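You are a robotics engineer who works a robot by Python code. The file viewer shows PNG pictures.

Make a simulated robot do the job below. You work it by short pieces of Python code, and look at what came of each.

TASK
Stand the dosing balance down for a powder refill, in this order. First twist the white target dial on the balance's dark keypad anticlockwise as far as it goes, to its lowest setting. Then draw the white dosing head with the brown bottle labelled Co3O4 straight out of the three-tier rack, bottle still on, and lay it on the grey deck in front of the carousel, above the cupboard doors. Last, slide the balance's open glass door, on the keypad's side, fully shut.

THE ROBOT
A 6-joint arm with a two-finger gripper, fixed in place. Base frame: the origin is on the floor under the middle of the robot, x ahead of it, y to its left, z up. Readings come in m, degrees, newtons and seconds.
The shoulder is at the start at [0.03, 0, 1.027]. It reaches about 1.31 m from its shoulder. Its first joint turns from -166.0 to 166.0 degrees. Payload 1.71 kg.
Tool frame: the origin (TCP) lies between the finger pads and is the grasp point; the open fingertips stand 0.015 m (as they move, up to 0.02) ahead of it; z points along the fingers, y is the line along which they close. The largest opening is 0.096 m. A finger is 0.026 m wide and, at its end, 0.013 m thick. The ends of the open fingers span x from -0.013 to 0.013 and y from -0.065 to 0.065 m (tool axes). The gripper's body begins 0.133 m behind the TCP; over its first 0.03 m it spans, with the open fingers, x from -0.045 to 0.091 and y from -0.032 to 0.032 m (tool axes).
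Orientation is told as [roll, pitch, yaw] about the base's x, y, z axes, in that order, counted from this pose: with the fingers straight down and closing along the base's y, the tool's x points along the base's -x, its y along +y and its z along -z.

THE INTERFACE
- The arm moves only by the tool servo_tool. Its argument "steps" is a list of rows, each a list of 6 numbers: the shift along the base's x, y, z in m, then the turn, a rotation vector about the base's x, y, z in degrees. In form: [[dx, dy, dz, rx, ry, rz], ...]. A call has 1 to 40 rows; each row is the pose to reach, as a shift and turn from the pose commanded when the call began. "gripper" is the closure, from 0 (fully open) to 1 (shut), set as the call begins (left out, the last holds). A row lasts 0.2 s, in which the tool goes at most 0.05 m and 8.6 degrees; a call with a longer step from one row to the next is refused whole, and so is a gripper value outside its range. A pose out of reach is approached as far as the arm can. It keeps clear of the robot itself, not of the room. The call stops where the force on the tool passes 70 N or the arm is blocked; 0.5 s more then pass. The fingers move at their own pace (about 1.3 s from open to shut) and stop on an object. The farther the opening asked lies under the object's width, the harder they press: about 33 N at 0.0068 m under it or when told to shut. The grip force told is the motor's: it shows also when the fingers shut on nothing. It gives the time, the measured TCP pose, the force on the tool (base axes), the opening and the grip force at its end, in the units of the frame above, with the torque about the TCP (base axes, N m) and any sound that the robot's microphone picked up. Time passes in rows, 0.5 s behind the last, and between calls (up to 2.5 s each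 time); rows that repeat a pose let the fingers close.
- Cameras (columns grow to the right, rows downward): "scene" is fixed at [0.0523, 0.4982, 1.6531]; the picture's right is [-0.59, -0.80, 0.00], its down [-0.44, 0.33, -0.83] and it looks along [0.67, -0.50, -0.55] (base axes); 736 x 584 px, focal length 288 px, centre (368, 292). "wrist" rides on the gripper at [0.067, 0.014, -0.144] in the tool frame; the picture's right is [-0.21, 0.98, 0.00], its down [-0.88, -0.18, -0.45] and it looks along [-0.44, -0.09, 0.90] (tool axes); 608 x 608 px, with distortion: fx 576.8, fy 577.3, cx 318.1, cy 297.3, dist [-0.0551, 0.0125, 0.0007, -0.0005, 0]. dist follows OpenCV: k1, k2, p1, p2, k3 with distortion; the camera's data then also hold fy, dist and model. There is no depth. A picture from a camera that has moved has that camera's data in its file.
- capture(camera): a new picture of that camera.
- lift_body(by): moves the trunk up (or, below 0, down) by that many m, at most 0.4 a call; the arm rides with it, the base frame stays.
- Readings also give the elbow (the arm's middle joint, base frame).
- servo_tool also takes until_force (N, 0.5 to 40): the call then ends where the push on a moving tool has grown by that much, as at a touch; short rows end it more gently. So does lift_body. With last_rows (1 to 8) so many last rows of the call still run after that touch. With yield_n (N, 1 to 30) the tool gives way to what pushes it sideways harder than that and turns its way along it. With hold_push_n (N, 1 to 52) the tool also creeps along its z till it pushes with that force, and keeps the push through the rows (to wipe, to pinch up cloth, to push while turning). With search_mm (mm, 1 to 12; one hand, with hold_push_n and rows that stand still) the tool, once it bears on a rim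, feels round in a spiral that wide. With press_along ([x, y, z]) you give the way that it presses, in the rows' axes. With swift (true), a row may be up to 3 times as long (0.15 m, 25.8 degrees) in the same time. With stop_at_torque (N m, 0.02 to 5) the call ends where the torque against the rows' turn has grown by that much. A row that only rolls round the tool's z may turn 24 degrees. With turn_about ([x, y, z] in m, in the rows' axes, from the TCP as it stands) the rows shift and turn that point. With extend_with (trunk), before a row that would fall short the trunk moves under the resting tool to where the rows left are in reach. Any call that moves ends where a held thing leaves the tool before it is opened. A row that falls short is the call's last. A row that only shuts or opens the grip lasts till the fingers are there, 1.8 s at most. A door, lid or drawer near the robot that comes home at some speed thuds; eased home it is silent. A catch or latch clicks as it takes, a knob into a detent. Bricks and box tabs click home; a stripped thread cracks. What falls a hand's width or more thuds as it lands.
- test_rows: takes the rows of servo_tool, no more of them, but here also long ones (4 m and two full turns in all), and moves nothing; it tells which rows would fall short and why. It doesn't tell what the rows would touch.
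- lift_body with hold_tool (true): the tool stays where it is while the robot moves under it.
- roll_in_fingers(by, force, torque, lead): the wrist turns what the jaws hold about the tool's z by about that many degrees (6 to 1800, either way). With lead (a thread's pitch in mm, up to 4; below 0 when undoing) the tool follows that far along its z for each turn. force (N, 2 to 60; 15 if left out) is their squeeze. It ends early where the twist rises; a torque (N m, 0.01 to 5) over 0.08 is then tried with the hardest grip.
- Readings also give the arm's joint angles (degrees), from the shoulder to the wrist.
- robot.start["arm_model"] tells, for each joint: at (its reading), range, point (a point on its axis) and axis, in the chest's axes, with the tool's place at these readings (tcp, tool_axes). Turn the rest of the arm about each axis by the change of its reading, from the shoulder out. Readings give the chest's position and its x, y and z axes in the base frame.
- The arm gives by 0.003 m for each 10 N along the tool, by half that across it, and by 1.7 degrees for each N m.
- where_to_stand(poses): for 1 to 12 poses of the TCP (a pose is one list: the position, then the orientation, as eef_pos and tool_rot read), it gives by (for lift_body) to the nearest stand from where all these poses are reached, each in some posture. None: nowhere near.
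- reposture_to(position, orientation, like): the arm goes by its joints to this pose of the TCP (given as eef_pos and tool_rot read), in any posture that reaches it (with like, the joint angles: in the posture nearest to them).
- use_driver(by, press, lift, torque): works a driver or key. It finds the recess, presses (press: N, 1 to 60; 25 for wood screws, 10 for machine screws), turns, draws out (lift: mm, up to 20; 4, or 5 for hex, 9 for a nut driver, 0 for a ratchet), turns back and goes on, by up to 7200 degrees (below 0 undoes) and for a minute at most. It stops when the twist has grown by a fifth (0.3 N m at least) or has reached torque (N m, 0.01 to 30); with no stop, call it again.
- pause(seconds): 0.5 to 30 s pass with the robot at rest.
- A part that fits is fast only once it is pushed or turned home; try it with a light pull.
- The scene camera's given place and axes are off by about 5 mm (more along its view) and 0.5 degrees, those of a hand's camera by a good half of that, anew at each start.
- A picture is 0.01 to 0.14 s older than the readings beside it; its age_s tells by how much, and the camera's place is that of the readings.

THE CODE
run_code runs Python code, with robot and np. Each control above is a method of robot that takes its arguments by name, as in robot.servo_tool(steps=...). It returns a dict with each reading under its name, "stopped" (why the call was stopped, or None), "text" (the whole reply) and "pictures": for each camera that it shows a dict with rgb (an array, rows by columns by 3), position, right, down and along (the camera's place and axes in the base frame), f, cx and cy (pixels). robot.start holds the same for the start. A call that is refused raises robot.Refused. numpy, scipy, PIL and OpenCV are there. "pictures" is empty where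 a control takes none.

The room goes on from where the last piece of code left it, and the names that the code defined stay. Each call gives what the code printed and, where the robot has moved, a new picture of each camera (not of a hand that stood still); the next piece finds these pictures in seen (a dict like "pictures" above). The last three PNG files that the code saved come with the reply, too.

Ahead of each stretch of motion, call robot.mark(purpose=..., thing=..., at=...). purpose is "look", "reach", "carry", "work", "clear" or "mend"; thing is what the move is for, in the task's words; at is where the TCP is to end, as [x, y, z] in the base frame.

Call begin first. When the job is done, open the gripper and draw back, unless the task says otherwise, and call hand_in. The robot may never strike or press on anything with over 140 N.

Request:
begin()

```text
The code runs in /workdir/runs/start0.
time_s: 0.0
eef_pos: [0.5832, 0.0243, 1.5105]
tool_rot: [0.1, 0.0, 0.0]
contact_force: [-0.3, -0.1, 0.1]
ft_torque: [-0.01, -0.03, 0.0]
opening: 0.0962
finger_force: 0.0
joint angles: [-2.7, 4.2, 0.0, 57.7, 0.0, 89.2, 2.7]
elbow: [0.0662, 0.0018, 1.5257]
trunk travel left (down, up): [-0.194, 0.196]
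chest position: [0.0177, 0.0006, 1.0247]
chest axes: [[0.9999, 0.0, -0.0156], [0.0, 1.0, 0.0], [0.0156, 0.0, 0.9999]]
at 0 s; pictures: scene, wrist
```

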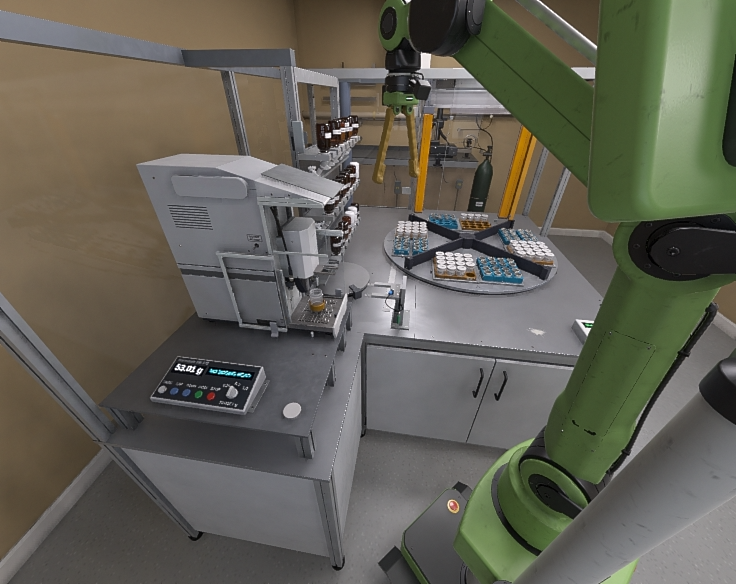

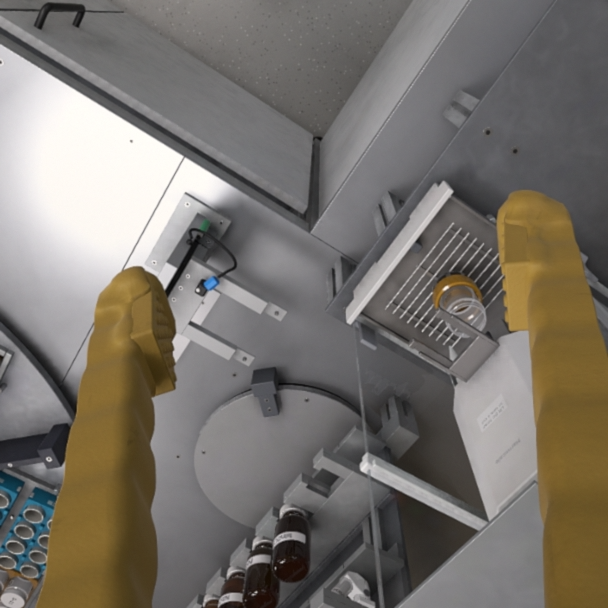

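```python
from PIL import Image
import cv2
print(robot.start.keys())
for k,v in robot.start.items():
    if k not in('pictures',): print(k,v)
P0=robot.start['pictures']
for c in P0:
    print(c,{k:v for k,v in P0[c].items() if k!='rgb'})
def crop(p,box,name,s=4):
    im=Image.fromarray(p['rgb'] if isinstance(p,dict) else p).crop(box)
    im=im.resize((int(im.width*s),int(im.height*s)),Image.BICUBIC); im.save(name)
crop(P0['scene'],(130,230,380,440),'a.png',4)
crop(P0['scene'],(270,90,450,340),'b.png',4)
```

```text
dict_keys(['stopped', 'text', 'time_s', 'eef_pos', 'tool_rot', 'contact_force', 'ft_torque', 'opening', 'finger_force', 'joint angles', 'elbow', 'trunk travel left (down, up)', 'chest position', 'chest axes', 'pictures', 'arm_model'])
stopped None
text time_s: 0.0
eef_pos: [0.5832, 0.0243, 1.5105]
tool_rot: [0.1, 0.0, 0.0]
contact_force: [-0.3, -0.1, 0.1]
ft_torque: [-0.01, -0.03, 0.0]
opening: 0.0962
finger_force: 0.0
joint angles: [-2.7, 4.2, 0.0, 57.7, 0.0, 89.2, 2.7]
elbow: [0.0662, 0.0018, 1.5257]
trunk travel left (down, up): [-0.194, 0.196]
chest position: [0.0177, 0.0006, 1.0247]
chest axes: [[0.9999, 0.0, -0.0156], [0.0, 1.0, 0.0], [0.0156, 0.0, 0.9999]]
time_s 0.0
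eef_pos [0.5832, 0.0243, 1.5105]
tool_rot [0.1, 0.0, 0.0]
contact_force [-0.3, -0.1, 0.1]
ft_torque [-0.01, -0.03, 0.0]
opening 0.0962
finger_force 0.0
joint angles [-2.7, 4.2, 0.0, 57.7, 0.0, 89.2, 2.7]
elbow [0.0662, 0.0018, 1.5257]
trunk travel left (down, up) [-0.194, 0.196]
chest position [0.0177, 0.0006, 1.0247]
chest axes [[0.9999, 0.0, -0.0156], [0.0, 1.0, 0.0], [0.0156, 0.0, 0.9999]]
arm_model {'at': [-2.7, 4.2, 0.0, 57.72, -0.04, 89.17, 2.7], 'range': [[-164.0, 164.0], [-52.0, 84.0], [0.0, 0.0], [28.0, 167.0], [-164.0, 164.0], [-115.0, 115.0], [-172.0, 172.0]], 'point': [[0.0167, 0.0, -0.1774], [0.0139, 0.0, 0.0006], [0.0225, 0.0005, 0.1501], [0.0426, 0.0017, 0.499], [0.4278, 0.02, 0.7512], [0.5277, 0.0247, 0.7527], [0.5297, 0.0247, 0.6878]], 'axis': [[0.0156, 0.0, -0.9999], [0.0, 0.0, 0.0], [0.0, 0.0, 0.0], [0.0, 0.0, 0.0], [0.9988, 0.0471, 0.0156], [-0.0471, 0.9989, -0.0014], [0.0302, 0.0, -0.9996]], 'slides': [False, False, False, False, False, False, False], 'tcp': [0.5353, 0.0248, 0.5008], 'tool_axes': [[-0.9996, -0.0001, -0.0302], [-0.0001, 1.0, 0.0], [0.0302, 0.0, -0.9996]]}
scene {'position': array([0.0523, 0.4982, 1.6531]), 'right': array([-0.5942, -0.8043,  0.    ]), 'down': array([-0.4438,  0.3279, -0.834 ]), 'along': array([ 0.6708, -0.4955, -0.5518]), 'f': 287.5, 'cx': 368.0, 'cy': 292.0, 'age_s': 0.078}
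wrist {'position': array([0.5147, 0.0399, 1.6554]), 'right': array([2.063e-01, 9.785e-01, 1.000e-04]), 'down': array([ 0.878 , -0.1852,  0.4414]), 'along': array([ 0.432 , -0.0911, -0.8973]), 'f': 576.8, 'cx': 318.1, 'cy': 297.3, 'fy': 577.3, 'dist': array([-0.0551,  0.0125,  0.0007, -0.0005,  0.    ]), 'model': 'radial', 'age_s': 0.089}
at 0 s; pictures: a.png, b.png
```

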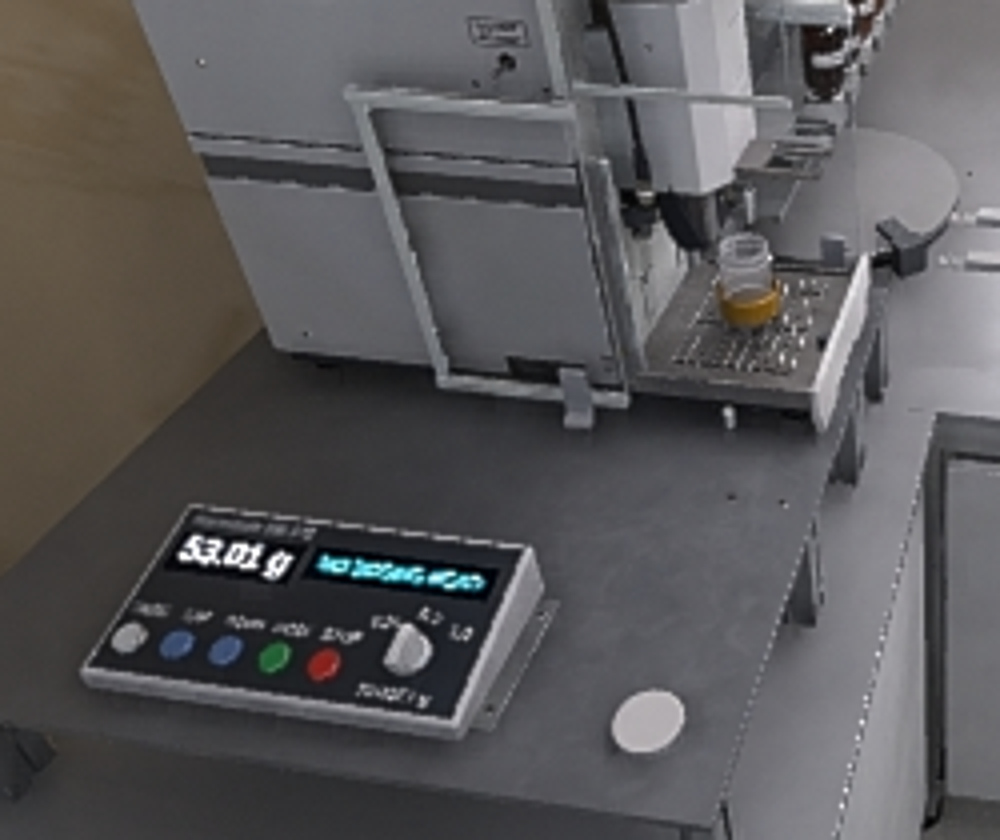

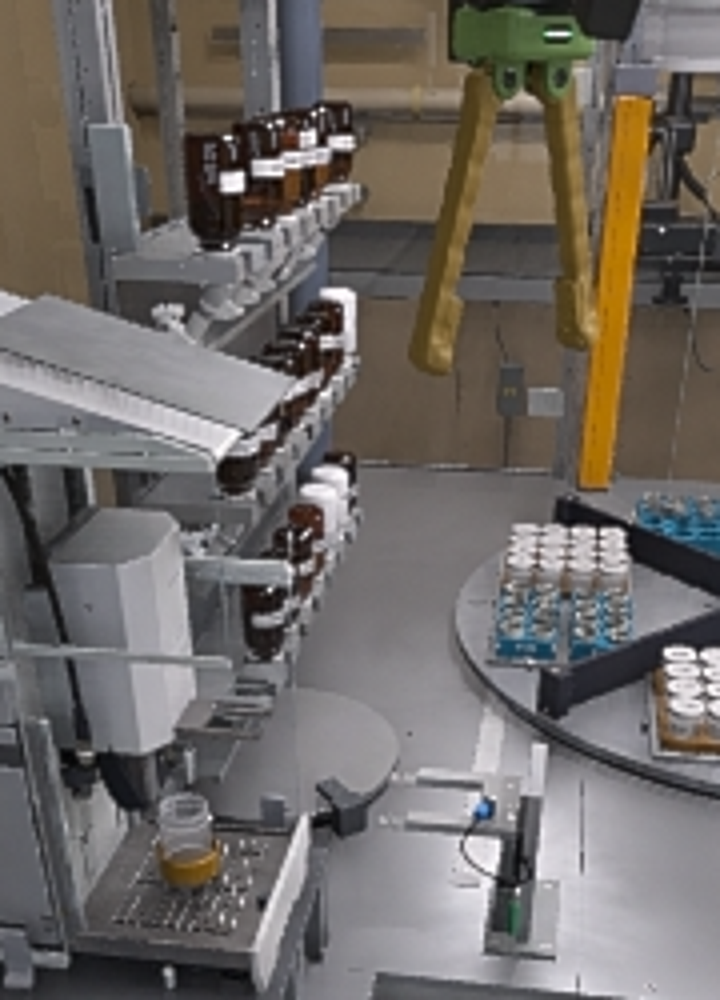

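```python
from scipy.spatial.transform import Rotation as Rot
np.set_printoptions(precision=4,suppress=True)
def KD(p):
    K=np.array([[p['f'],0,p['cx']],[0,p.get('fy',p['f']),p['cy']],[0,0,1.]]); D=np.array(p.get('dist',np.zeros(5)),float); return K,D
def RC(p): return np.array([p['right'],p['down'],p['along']]).T
def ray(p,uv):
    K,D=KD(p); n=cv2.undistortPoints(np.array([[uv]],float),K,D)[0,0]
    d=RC(p)@np.array([n[0],n[1],1]); return np.array(p['position']),d/np.linalg.norm(d)
def proj(p,X):
    K,D=KD(p); X=np.atleast_2d(np.array(X,float)); Xc=(X-p['position'])@RC(p)
    return cv2.projectPoints(Xc,np.zeros(3),np.zeros(3),K,D)[0][:,0,:]
def tri(*obs):
    A=np.zeros((3,3));b=np.zeros(3)
    for p,uv in obs:
        o,d=ray(p,uv);M=np.eye(3)-np.outer(d,d);A+=M;b+=M@o
    X=np.linalg.solve(A,b)
    return X,[np.round(proj(p,X)[0]-uv,1) for p,uv in obs]
def onz(p,uv,z):
    o,d=ray(p,uv);return o+d*(z-o[2])/d[2]
def onplane(p,uv,X0,n):
    o,d=ray(p,uv);return o+d*((np.array(X0)-o)@n)/(d@n)
def gcrop(p,box,name,s=6,step=10):
    from PIL import ImageDraw
    im=Image.fromarray(p['rgb'] if isinstance(p,dict) else p).crop(box)
    im=im.resize((int(im.width*s),int(im.height*s)),Image.BICUBIC)
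    d=ImageDraw.Draw(im)
    for x in range((box[0]//step+1)*step,box[2],step):
        X=(x-box[0]+.5)*s; d.line([(X,0),(X,8)],fill='yellow'); d.text((X-8,9),str(x),fill='yellow')
        for y in range((box[1]//step+1)*step,box[3],step):
            Y=(y-box[1]+.5)*s; d.point([(X,Y),(X+1,Y),(X,Y+1),(X-1,Y),(X,Y-1)],fill='red')
    for y in range((box[1]//step+1)*step,box[3],step):
        Y=(y-box[1]+.5)*s; d.line([(0,Y),(8,Y)],fill='yellow'); d.text((10,Y-5),str(y),fill='yellow')
    im.save(name)
S0=P0['scene'];W0=P0['wrist']
gcrop(S0,(280,260,420,380),'a.png',7)
gcrop(W0,(290,90,560,400),'b.png',3.5,20)
gcrop(W0,(130,170,330,430),'c.png',4,20)
```

```text
at 0 s; pictures: a.png, b.png, c.png
```

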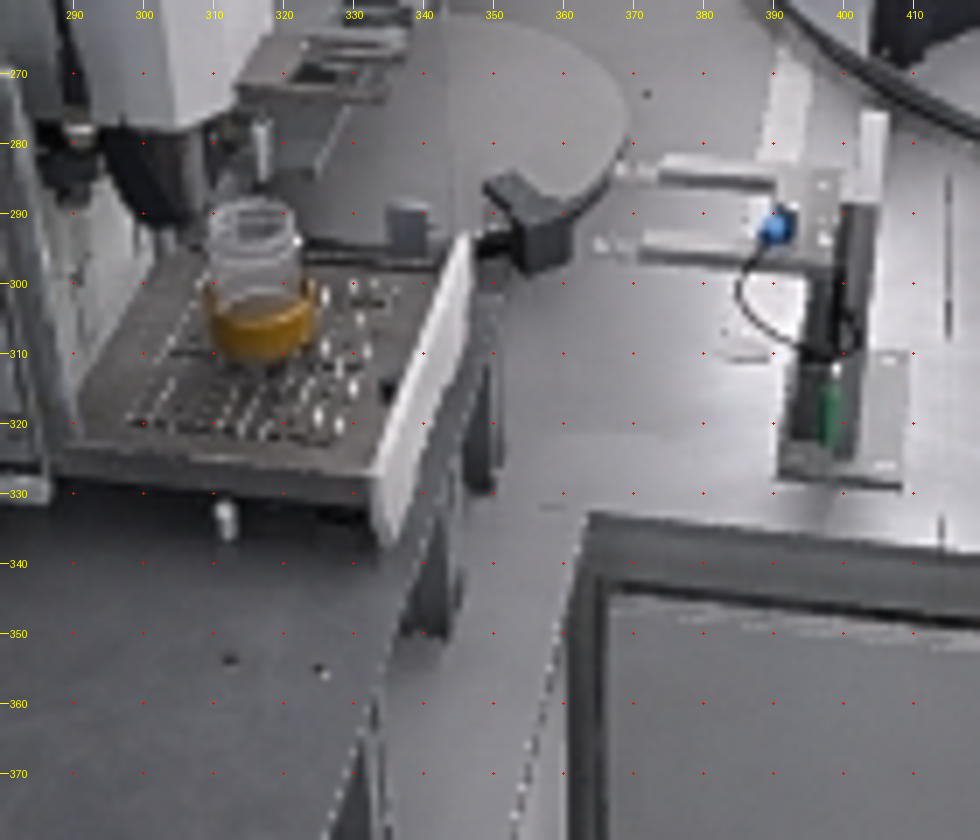

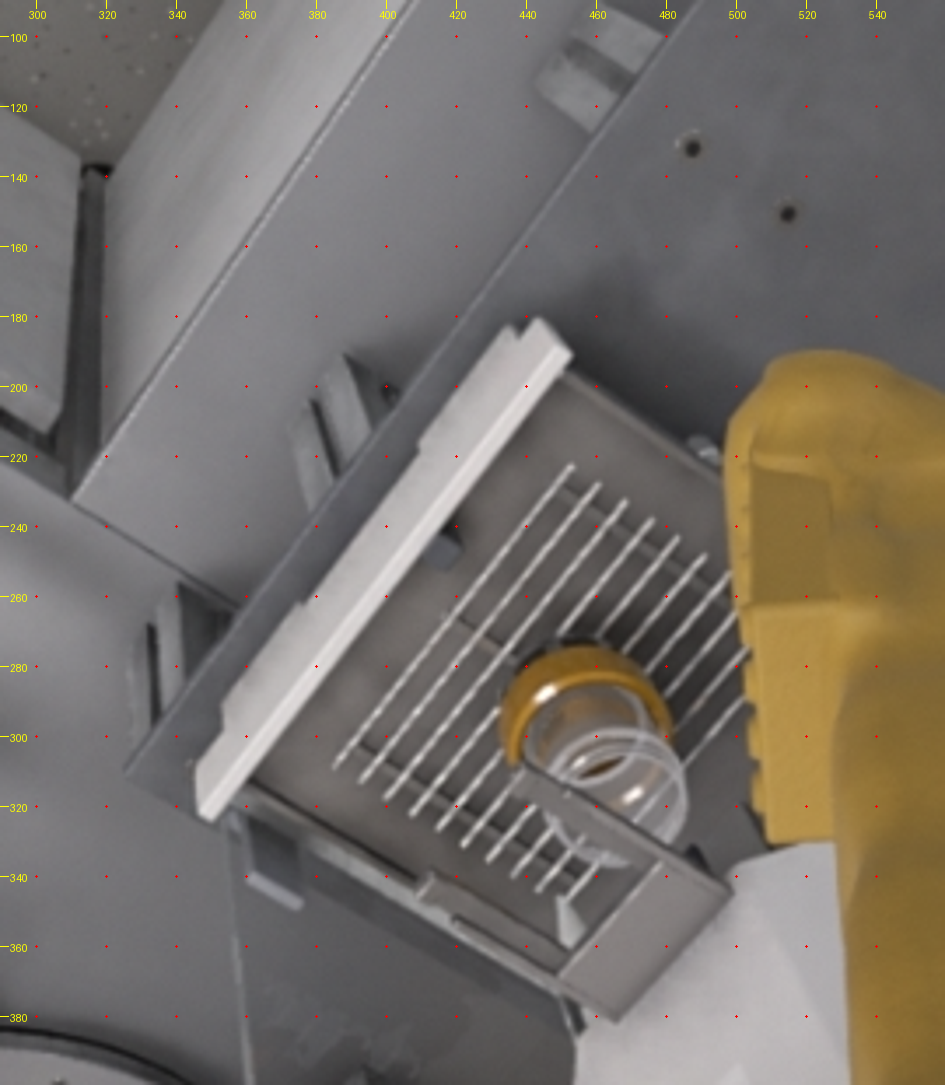

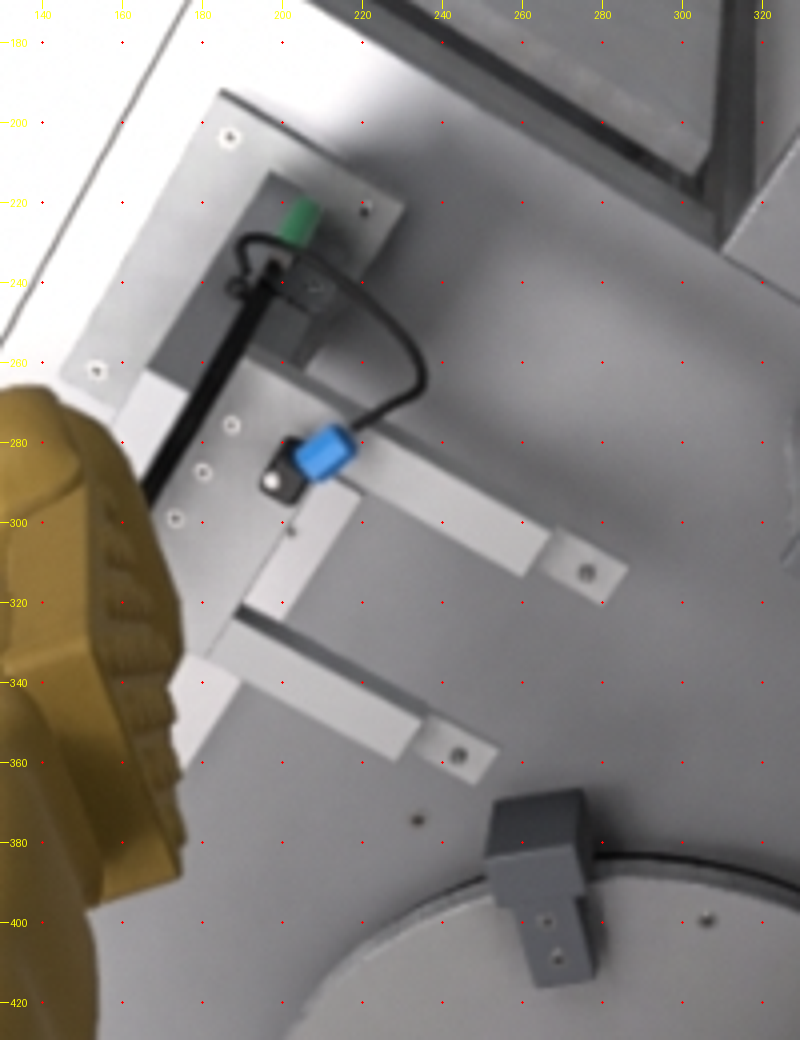

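```python
pts={'hole1':((325,355),(487.5,132)),'hole2':((312.3,353.7),(514.5,150.6)),'corner':((363.7,332.6),(310,232.5)),
'blue':((390.3,291.5),(210.5,282.5)),'plate':((408,328.5),(185,192.5)),'plate2':((390.8,327),(230.5,221)),'f1':((365.3,294.5),(276,312.5)),'f2':((368.5,283.7),(244,358)),
'bar1':((346,292.7),(348.5,322.5)),'bar2':((333,326.5),(451,189)),'dk':((371.9,272.8),(178,456))}
for k,(a,b) in pts.items(): print(k,tri((S0,a),(W0,b)))
gcrop(S0,(140,345,280,430),'a.png',8)
gcrop(S0,(205,235,355,350),'b.png',7)
gcrop(W0,(180,420,430,608),'c.png',4,20)
```

```text
hole1 (array([0.6773, 0.2117, 0.9597]), [array([0.1, 0. ]), array([0.2, 0.2])])
hole2 (array([0.7062, 0.2424, 0.9602]), [array([0.3, 0.1]), array([0.6, 0.5])])
corner (array([ 0.7991, -0.0318,  0.842 ]), [array([0.1, 0. ]), array([0.3, 0.3])])
blue (array([ 0.7764, -0.1492,  1.0155]), [array([0.2, 0. ]), array([0.4, 0.4])])
plate (array([ 0.6999, -0.1928,  0.8511]), [array([0.3, 0. ]), array([0.8, 0.6])])
plate2 (array([ 0.755 , -0.1424,  0.8472]), [array([-0.,  0.]), array([-0.1,  0. ])])
f1 (array([ 0.8512, -0.0836,  0.9854]), [array([1.1, 0.3]), array([2.9, 2. ])])
f2 (array([ 0.9091, -0.1428,  0.9874]), [array([1. , 0.2]), array([2.7, 1.9])])
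bar1 (array([0.8612, 0.0067, 1.0255]), [array([0.3, 0.1]), array([0.9, 0.8])])
bar2 (array([0.7185, 0.1509, 1.0224]), [array([0.3, 0.1]), array([0.9, 0.7])])
dk (array([ 1.1606, -0.3512,  0.8568]), [array([0.5, 0.1]), array([1.4, 1. ])])
at 0 s; pictures: a.png, b.png, c.png
```

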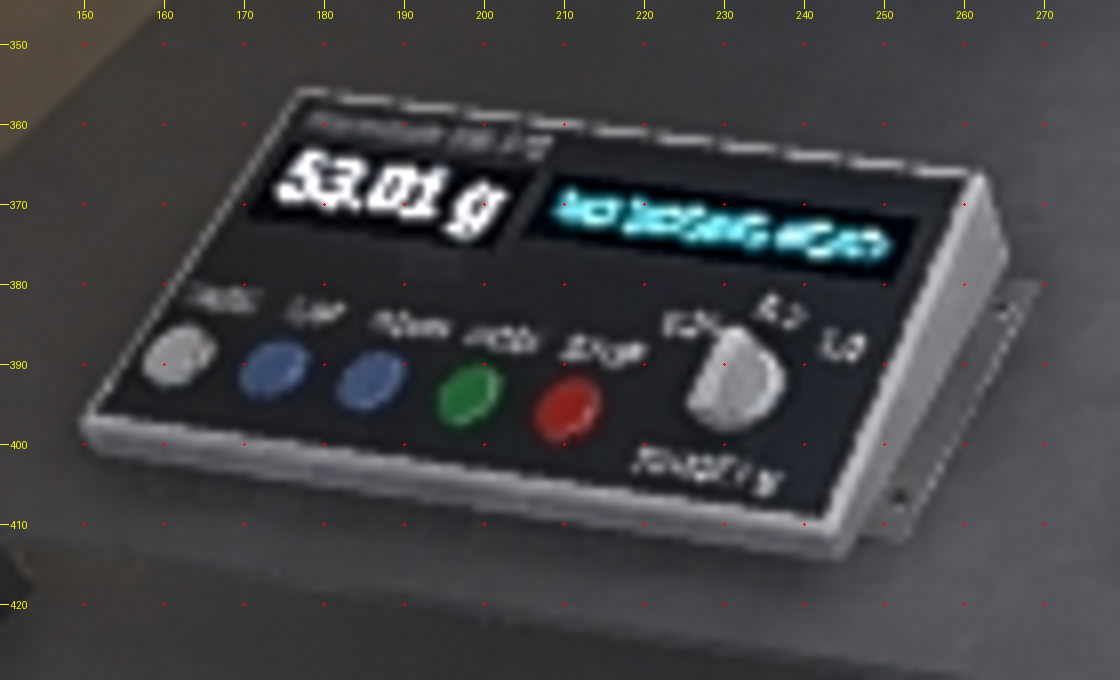

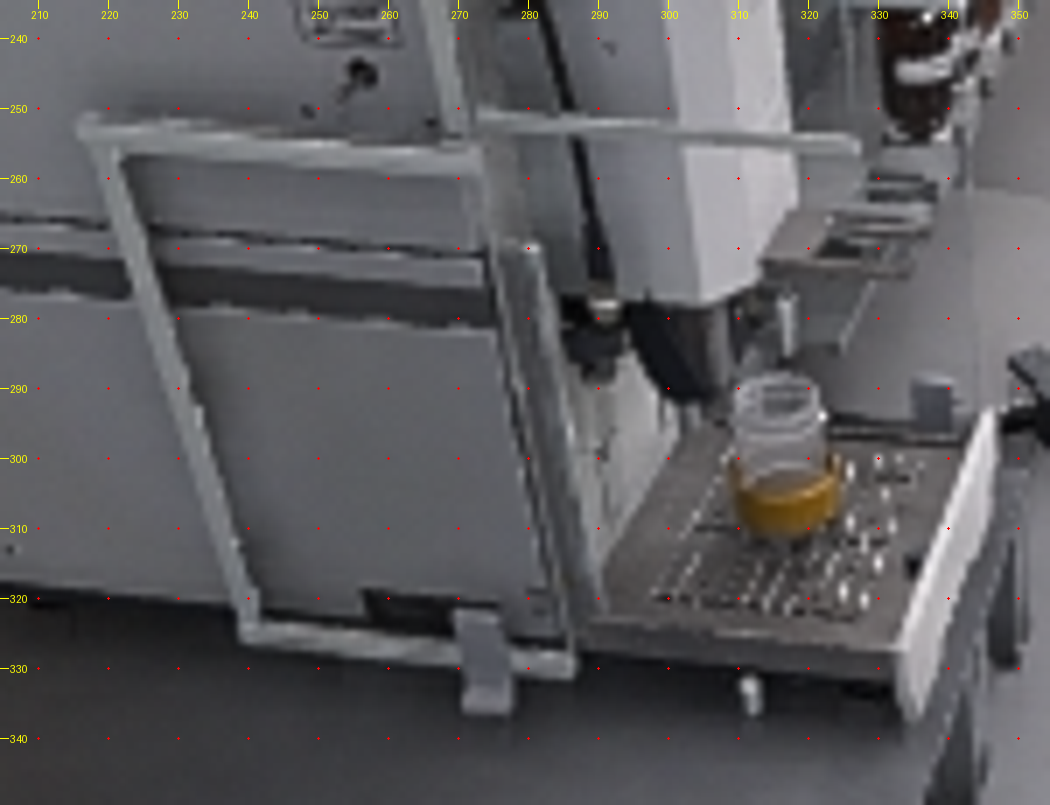

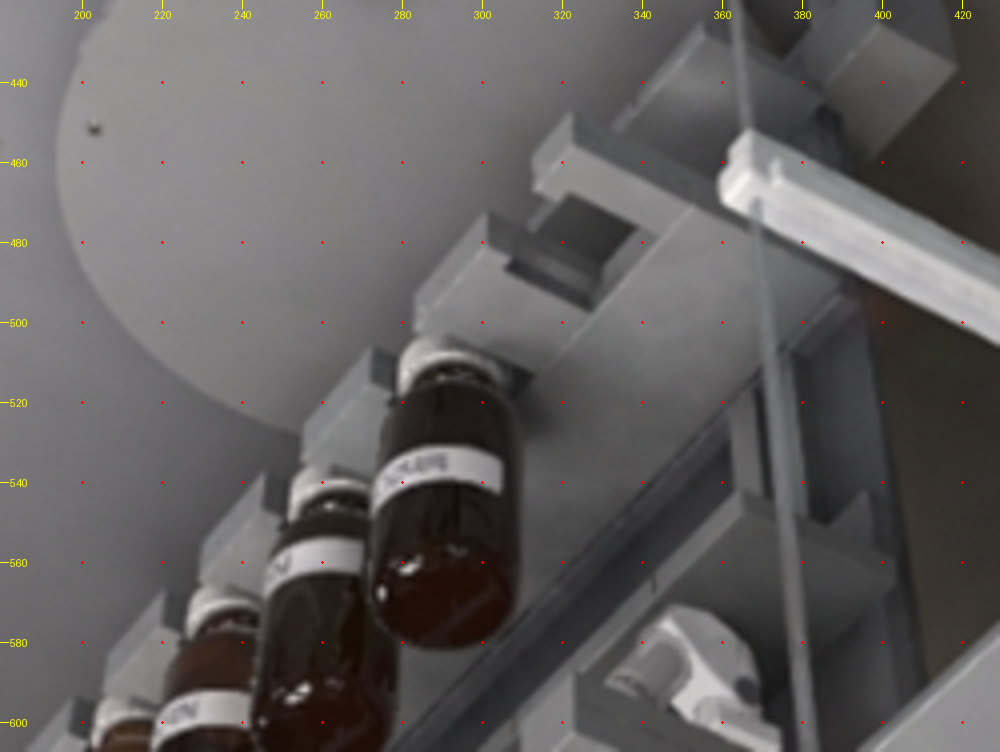

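```python
def ang(a,b): d=b-a; return np.degrees(np.arctan2(d[1],d[0]))
print('deck front edge',ang(onz(W0,(0,44),.845),onz(W0,(310,232.5),.845)), ang(onz(S0,(577,353),.845),onz(S0,(363.7,332.6),.845)))
print('side edge',ang(onz(W0,(469,0),.845),onz(W0,(310,232.5),.845)),ang(onz(W0,(556,0),.96),onz(W0,(325,309),.96)),ang(onz(S0,(330,478),.845),onz(S0,(363.7,332.6),.845)))
th=np.radians(-45)
U=np.array([np.cos(th),np.sin(th),0]);V=np.array([-np.sin(th),np.cos(th),0]);Z=np.array([0,0,1.])
M=np.array([U,V,Z]).T
rm=lambda X:np.array(X)@M
bs=lambda X:np.array(X)@M.T
for n,uv,z in [('fl',(150.5,400.5),.96),('fr',(244.5,414),.96),('plate f',(252,412),.962),('plate b',(270,380),.962),('rb',(265.5,377),.96),('disc',(292,410),.96),('tab corner',(313,431),.96),('doorBL',(239,326),.975),('doorBR',(286.5,331.5),.975),('dial',(231.5,392),.995)]:
    X=onz(S0,uv,z);print(n,X,rm(X))
fr=onz(S0,(244.5,414),.96)
for uv in [(243,409.5),(261.5,366)]: print(rm(onplane(S0,uv,fr,V)))
fl=onz(S0,(151.5,400.5),.96)
for uv in [(149.7,396.5),(177,355.5)]: print(rm(onplane(S0,uv,fl,V)))
print(rm(S0['position']),rm(robot.start['eef_pos']))
for k,(a,b) in pts.items(): print(k,rm(tri((S0,a),(W0,b))[0]))
gcrop(S0,(290,105,370,195),'a.png',10)
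gcrop(S0,(290,185,370,275),'b.png',10)
crop(S0,(0,0,736,584),'c.png',2)
```

```text
deck front edge 45.056726118337814 45.428989551619125
side edge -44.954853583244265 -45.35199044524417 -44.57627514382425
fl [0.8144 0.6875 0.96  ] [0.0897 1.062  0.96  ]
fr [0.6168 0.4899 0.96  ] [0.0898 0.7826 0.96  ]
plate f [0.6093 0.472  0.962 ] [0.0971 0.7646 0.962 ]
plate b [0.6838 0.3946 0.962 ] [0.2045 0.7626 0.962 ]
rb [0.7047 0.4011 0.96  ] [0.2146 0.7819 0.96  ]
disc [0.5529 0.3832 0.96  ] [0.1199 0.6619 0.96  ]
tab corner [0.4659 0.3653 0.96  ] [0.0711 0.5878 0.96  ]
doorBL [0.9749 0.3983 0.975 ] [0.4077 0.971  0.975 ]
doorBR [0.8443 0.2718 0.975 ] [0.4048 0.7892 0.975 ]
dial [0.6765 0.4985 0.995 ] [0.1259 0.8309 0.995 ]
[0.0906 0.7826 0.9784]
[0.2122 0.7826 1.0106]
[0.0919 1.0593 0.9752]
[0.2165 1.0593 1.0066]
[-0.3153  0.3893  1.6531] [0.3952 0.4296 1.5105]
hole1 [0.3292 0.6286 0.9597]
hole2 [0.328  0.6708 0.9602]
corner [0.5875 0.5426 0.842 ]
blue [0.6545 0.4435 1.0155]
plate [0.6312 0.3586 0.8511]
plate2 [0.6345 0.4332 0.8472]
f1 [0.661  0.5428 0.9854]
f2 [0.7438 0.5419 0.9874]
bar1 [0.6042 0.6137 1.0255]
bar2 [0.4013 0.6148 1.0224]
dk [1.069  0.5723 0.8568]
at 0 s; pictures: a.png, b.png, c.png
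```

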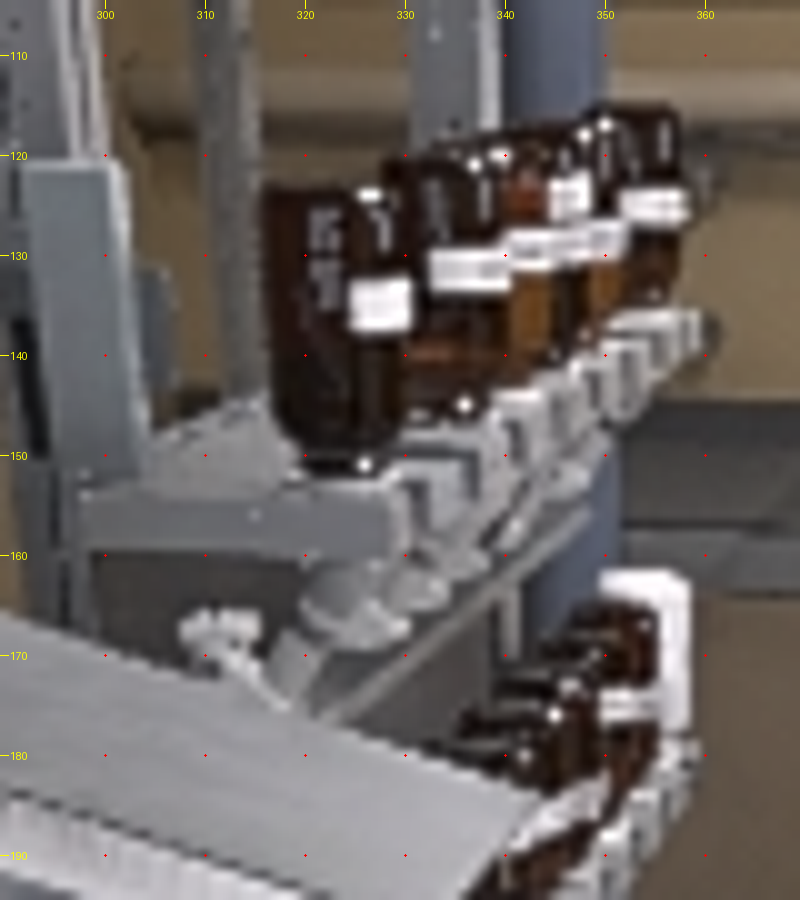

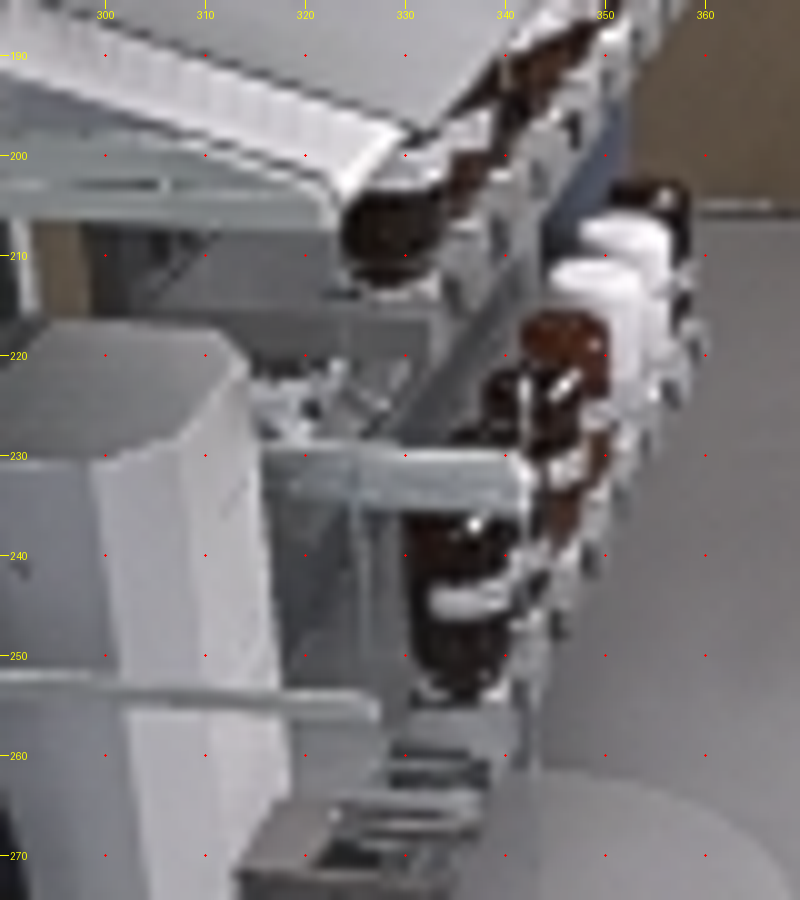

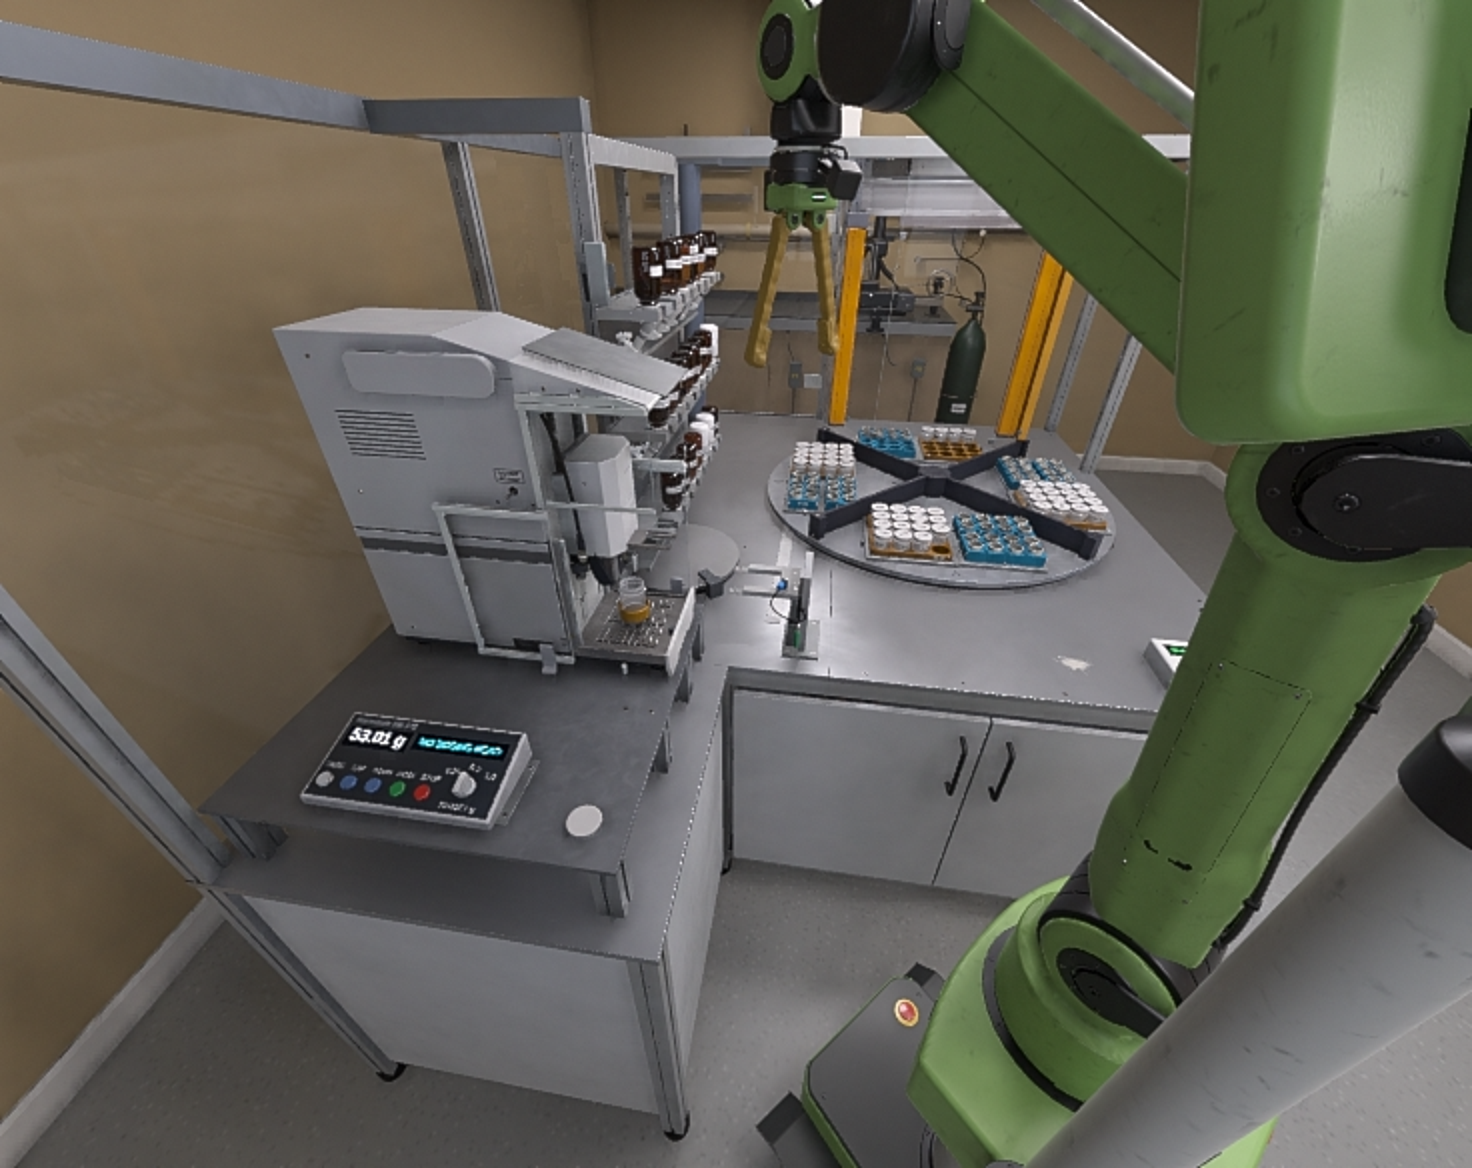

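```python
from scipy.spatial.transform import Slerp
from scipy.interpolate import CubicSpline, PchipInterpolator
R0=np.diag([-1.,1,-1])
def Rof(rpy): return Rot.from_euler('xyz',rpy,degrees=True).as_matrix()@R0
def rpy(R): return Rot.from_matrix(R@R0.T).as_euler('xyz',degrees=True)
def Rroom(z,x):
    z=np.array(z,float);z/=np.linalg.norm(z);x=np.array(x,float);x-=z*(x@z);x/=np.linalg.norm(x)
    return M@np.array([x,np.cross(z,x),z]).T
last=robot.start
def cur(): return np.array(last['eef_pos']),Rof(last['tool_rot'])
def mkrows(wps,v=0.04,w=7.0,start=None,ease=True):
    p0,Rs=start or cur()
    P=np.array([p0]+[bs(a) for a,b in wps]);Rl=[Rs]
    for a,b in wps: Rl.append(Rl[-1] if b is None else b)
    RR=Rot.from_matrix(np.array(Rl))
    seg=np.maximum(np.linalg.norm(np.diff(P,axis=0),axis=1)/v,np.degrees((RR[1:]*RR[:-1].inv()).magnitude())/w)
    s=np.r_[0,np.cumsum(np.maximum(seg,1e-4))]
    f=PchipInterpolator(s,P);sl=Slerp(s,RR)
    n=int(np.ceil(s[-1]))+(2 if ease else 0)
    while True:
        wt=np.ones(n)
        if ease and n>=4: wt[0]=wt[-1]=.35;wt[1]=wt[-2]=.72
        t=np.clip(np.cumsum(wt)/wt.sum()*s[-1],0,s[-1])
        pp=f(t);rr=sl(t)
        if np.linalg.norm(np.diff(np.vstack([p0,pp]),axis=0),axis=1).max()<0.049: break
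        n+=1
    rv=(rr*RR[0].inv()).as_rotvec(degrees=True)
    return np.hstack([pp-p0,rv]).tolist()
def show(r):
    print('stopped',r['stopped'],'| t',r['time_s'],'room',rm(r['eef_pos']),'rot',r['tool_rot'],'F(room)',rm(r['contact_force']),'T(room)',rm(r['ft_torque']),'open',r['opening'],'ff',r['finger_force'],'q',r['joint angles'],'elbow',rm(r['elbow']))
    for k in r:
        if 'sound' in k or 'heard' in k: print(k,r[k])
def go(wps,v=0.04,w=7.0,start=None,ease=True,**kw):
    global last
    rows=mkrows(wps,v,w,start,ease); assert len(rows)<=40,len(rows)
    last=robot.servo_tool(steps=rows,**kw);show(last);return last
def test(wps,v=0.04,w=7.0):
    rows=mkrows(wps,v,w);r=robot.test_rows(steps=rows);print(len(rows),r['text']);return r
a=np.radians(15);nk=np.array([-np.sin(a),0,np.cos(a)]);ek=np.array([np.cos(a),0,np.sin(a)])
Rd=Rroom(-nk,[-1,0,0]);print(rpy(Rd))
dial=np.array([0.126,0.831,0.995])
wp=[([0.22,0.60,1.36],Rot.from_matrix(np.array([cur()[1],Rd])).mean().as_matrix()),(dial+0.09*nk,Rd)]
r=test(wp+[(dial+0.01*nk,Rd)])
```

```text
[  0. -15. -45.]
21 every row is in reach
at 0 s; pictures: scene, wrist
```

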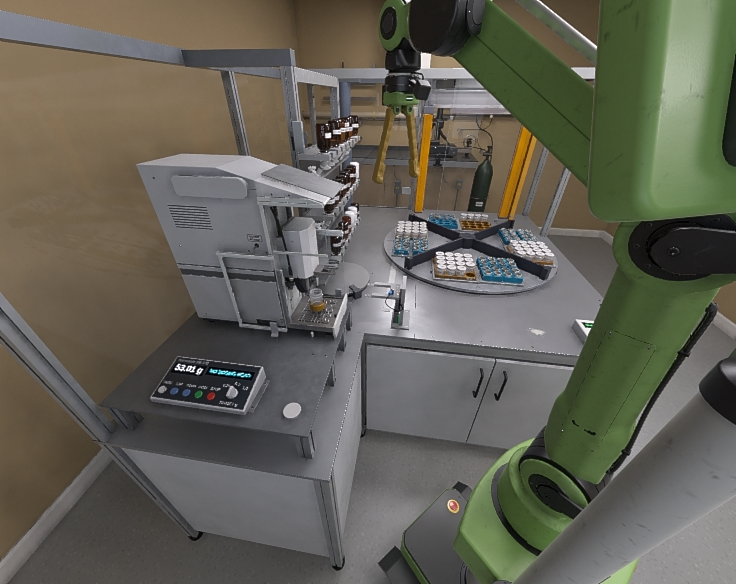

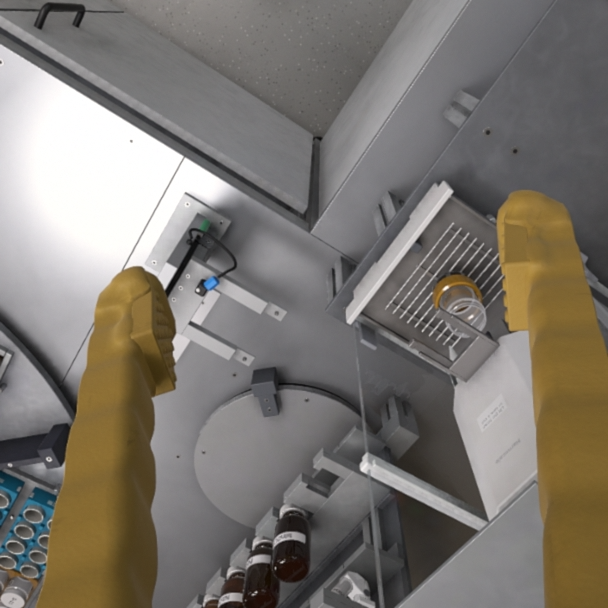

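```python
robot.mark(purpose='reach',thing='white target dial',at=bs(dial+0.012*nk).tolist())
r=go([([0.24,0.60,1.36],Rot.from_matrix(np.array([cur()[1],Rd])).mean([.4,.6]).as_matrix()),([0.14,0.76,1.20],Rd)],gripper=0.0)
W1=r['pictures'].get('wrist') or robot.capture(camera='wrist')['pictures']['wrist']
r=go([(dial+0.075*nk,Rd)],gripper=0.5)
Image.fromarray(W1['rgb']).save('a.png')
```

```text
stopped None | t 4.5 room [0.1389 0.7577 1.2001] rot [-0.3, -14.9, -45.0] F(room) [ 0.1414 -0.     -0.1   ] T(room) [-0.0354 -0.0071 -0.01  ] open 0.0962 ff 0.1 q [-42.1, 19.1, 0.0, 95.7, -15.5, 88.9, 87.4] elbow [0.0291 0.184  1.501 ]
stopped None | t 6.1 room [0.1061 0.8324 1.0666] rot [0.1, -15.2, -45.3] F(room) [ 0.2121 -0.3536  0.4   ] T(room) [ 0.0141 -0.0141  0.    ] open 0.0478 ff 0.2 q [-44.7, 30.9, 0.0, 107.2, -15.9, 89.2, 90.1] elbow [0.0244 0.2773 1.4582]
at 6 s; pictures: scene, wrist, a.png
```

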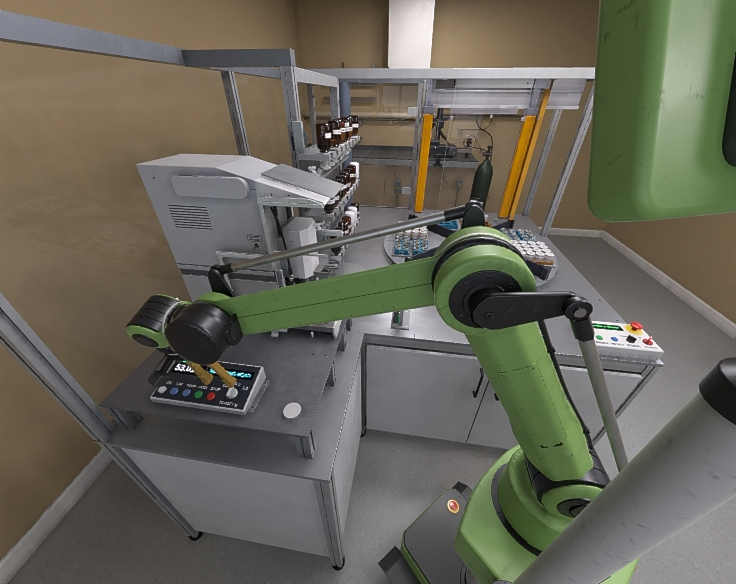

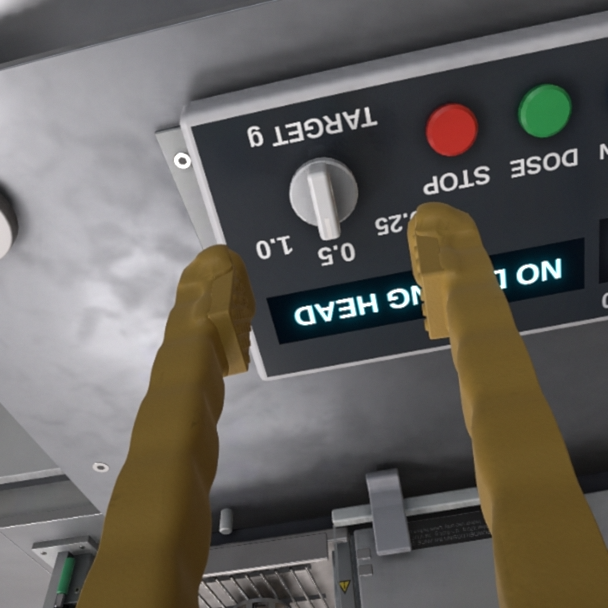

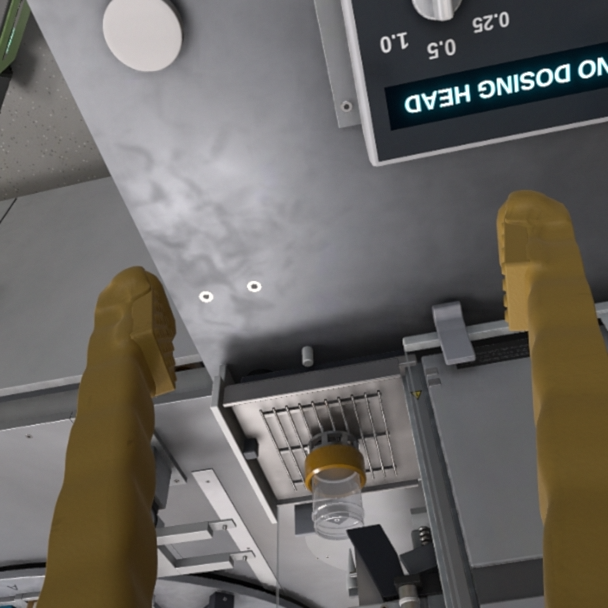

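```python
W2=seen['wrist'];S2=seen['scene']
gcrop(W2,(240,130,420,290),'a.png',6)
gcrop(W1,(330,0,520,180),'b.png',6)
gcrop(W2,(200,450,440,608),'c.png',5,20)
```

```text
at 6 s; pictures: a.png, b.png, c.png
```

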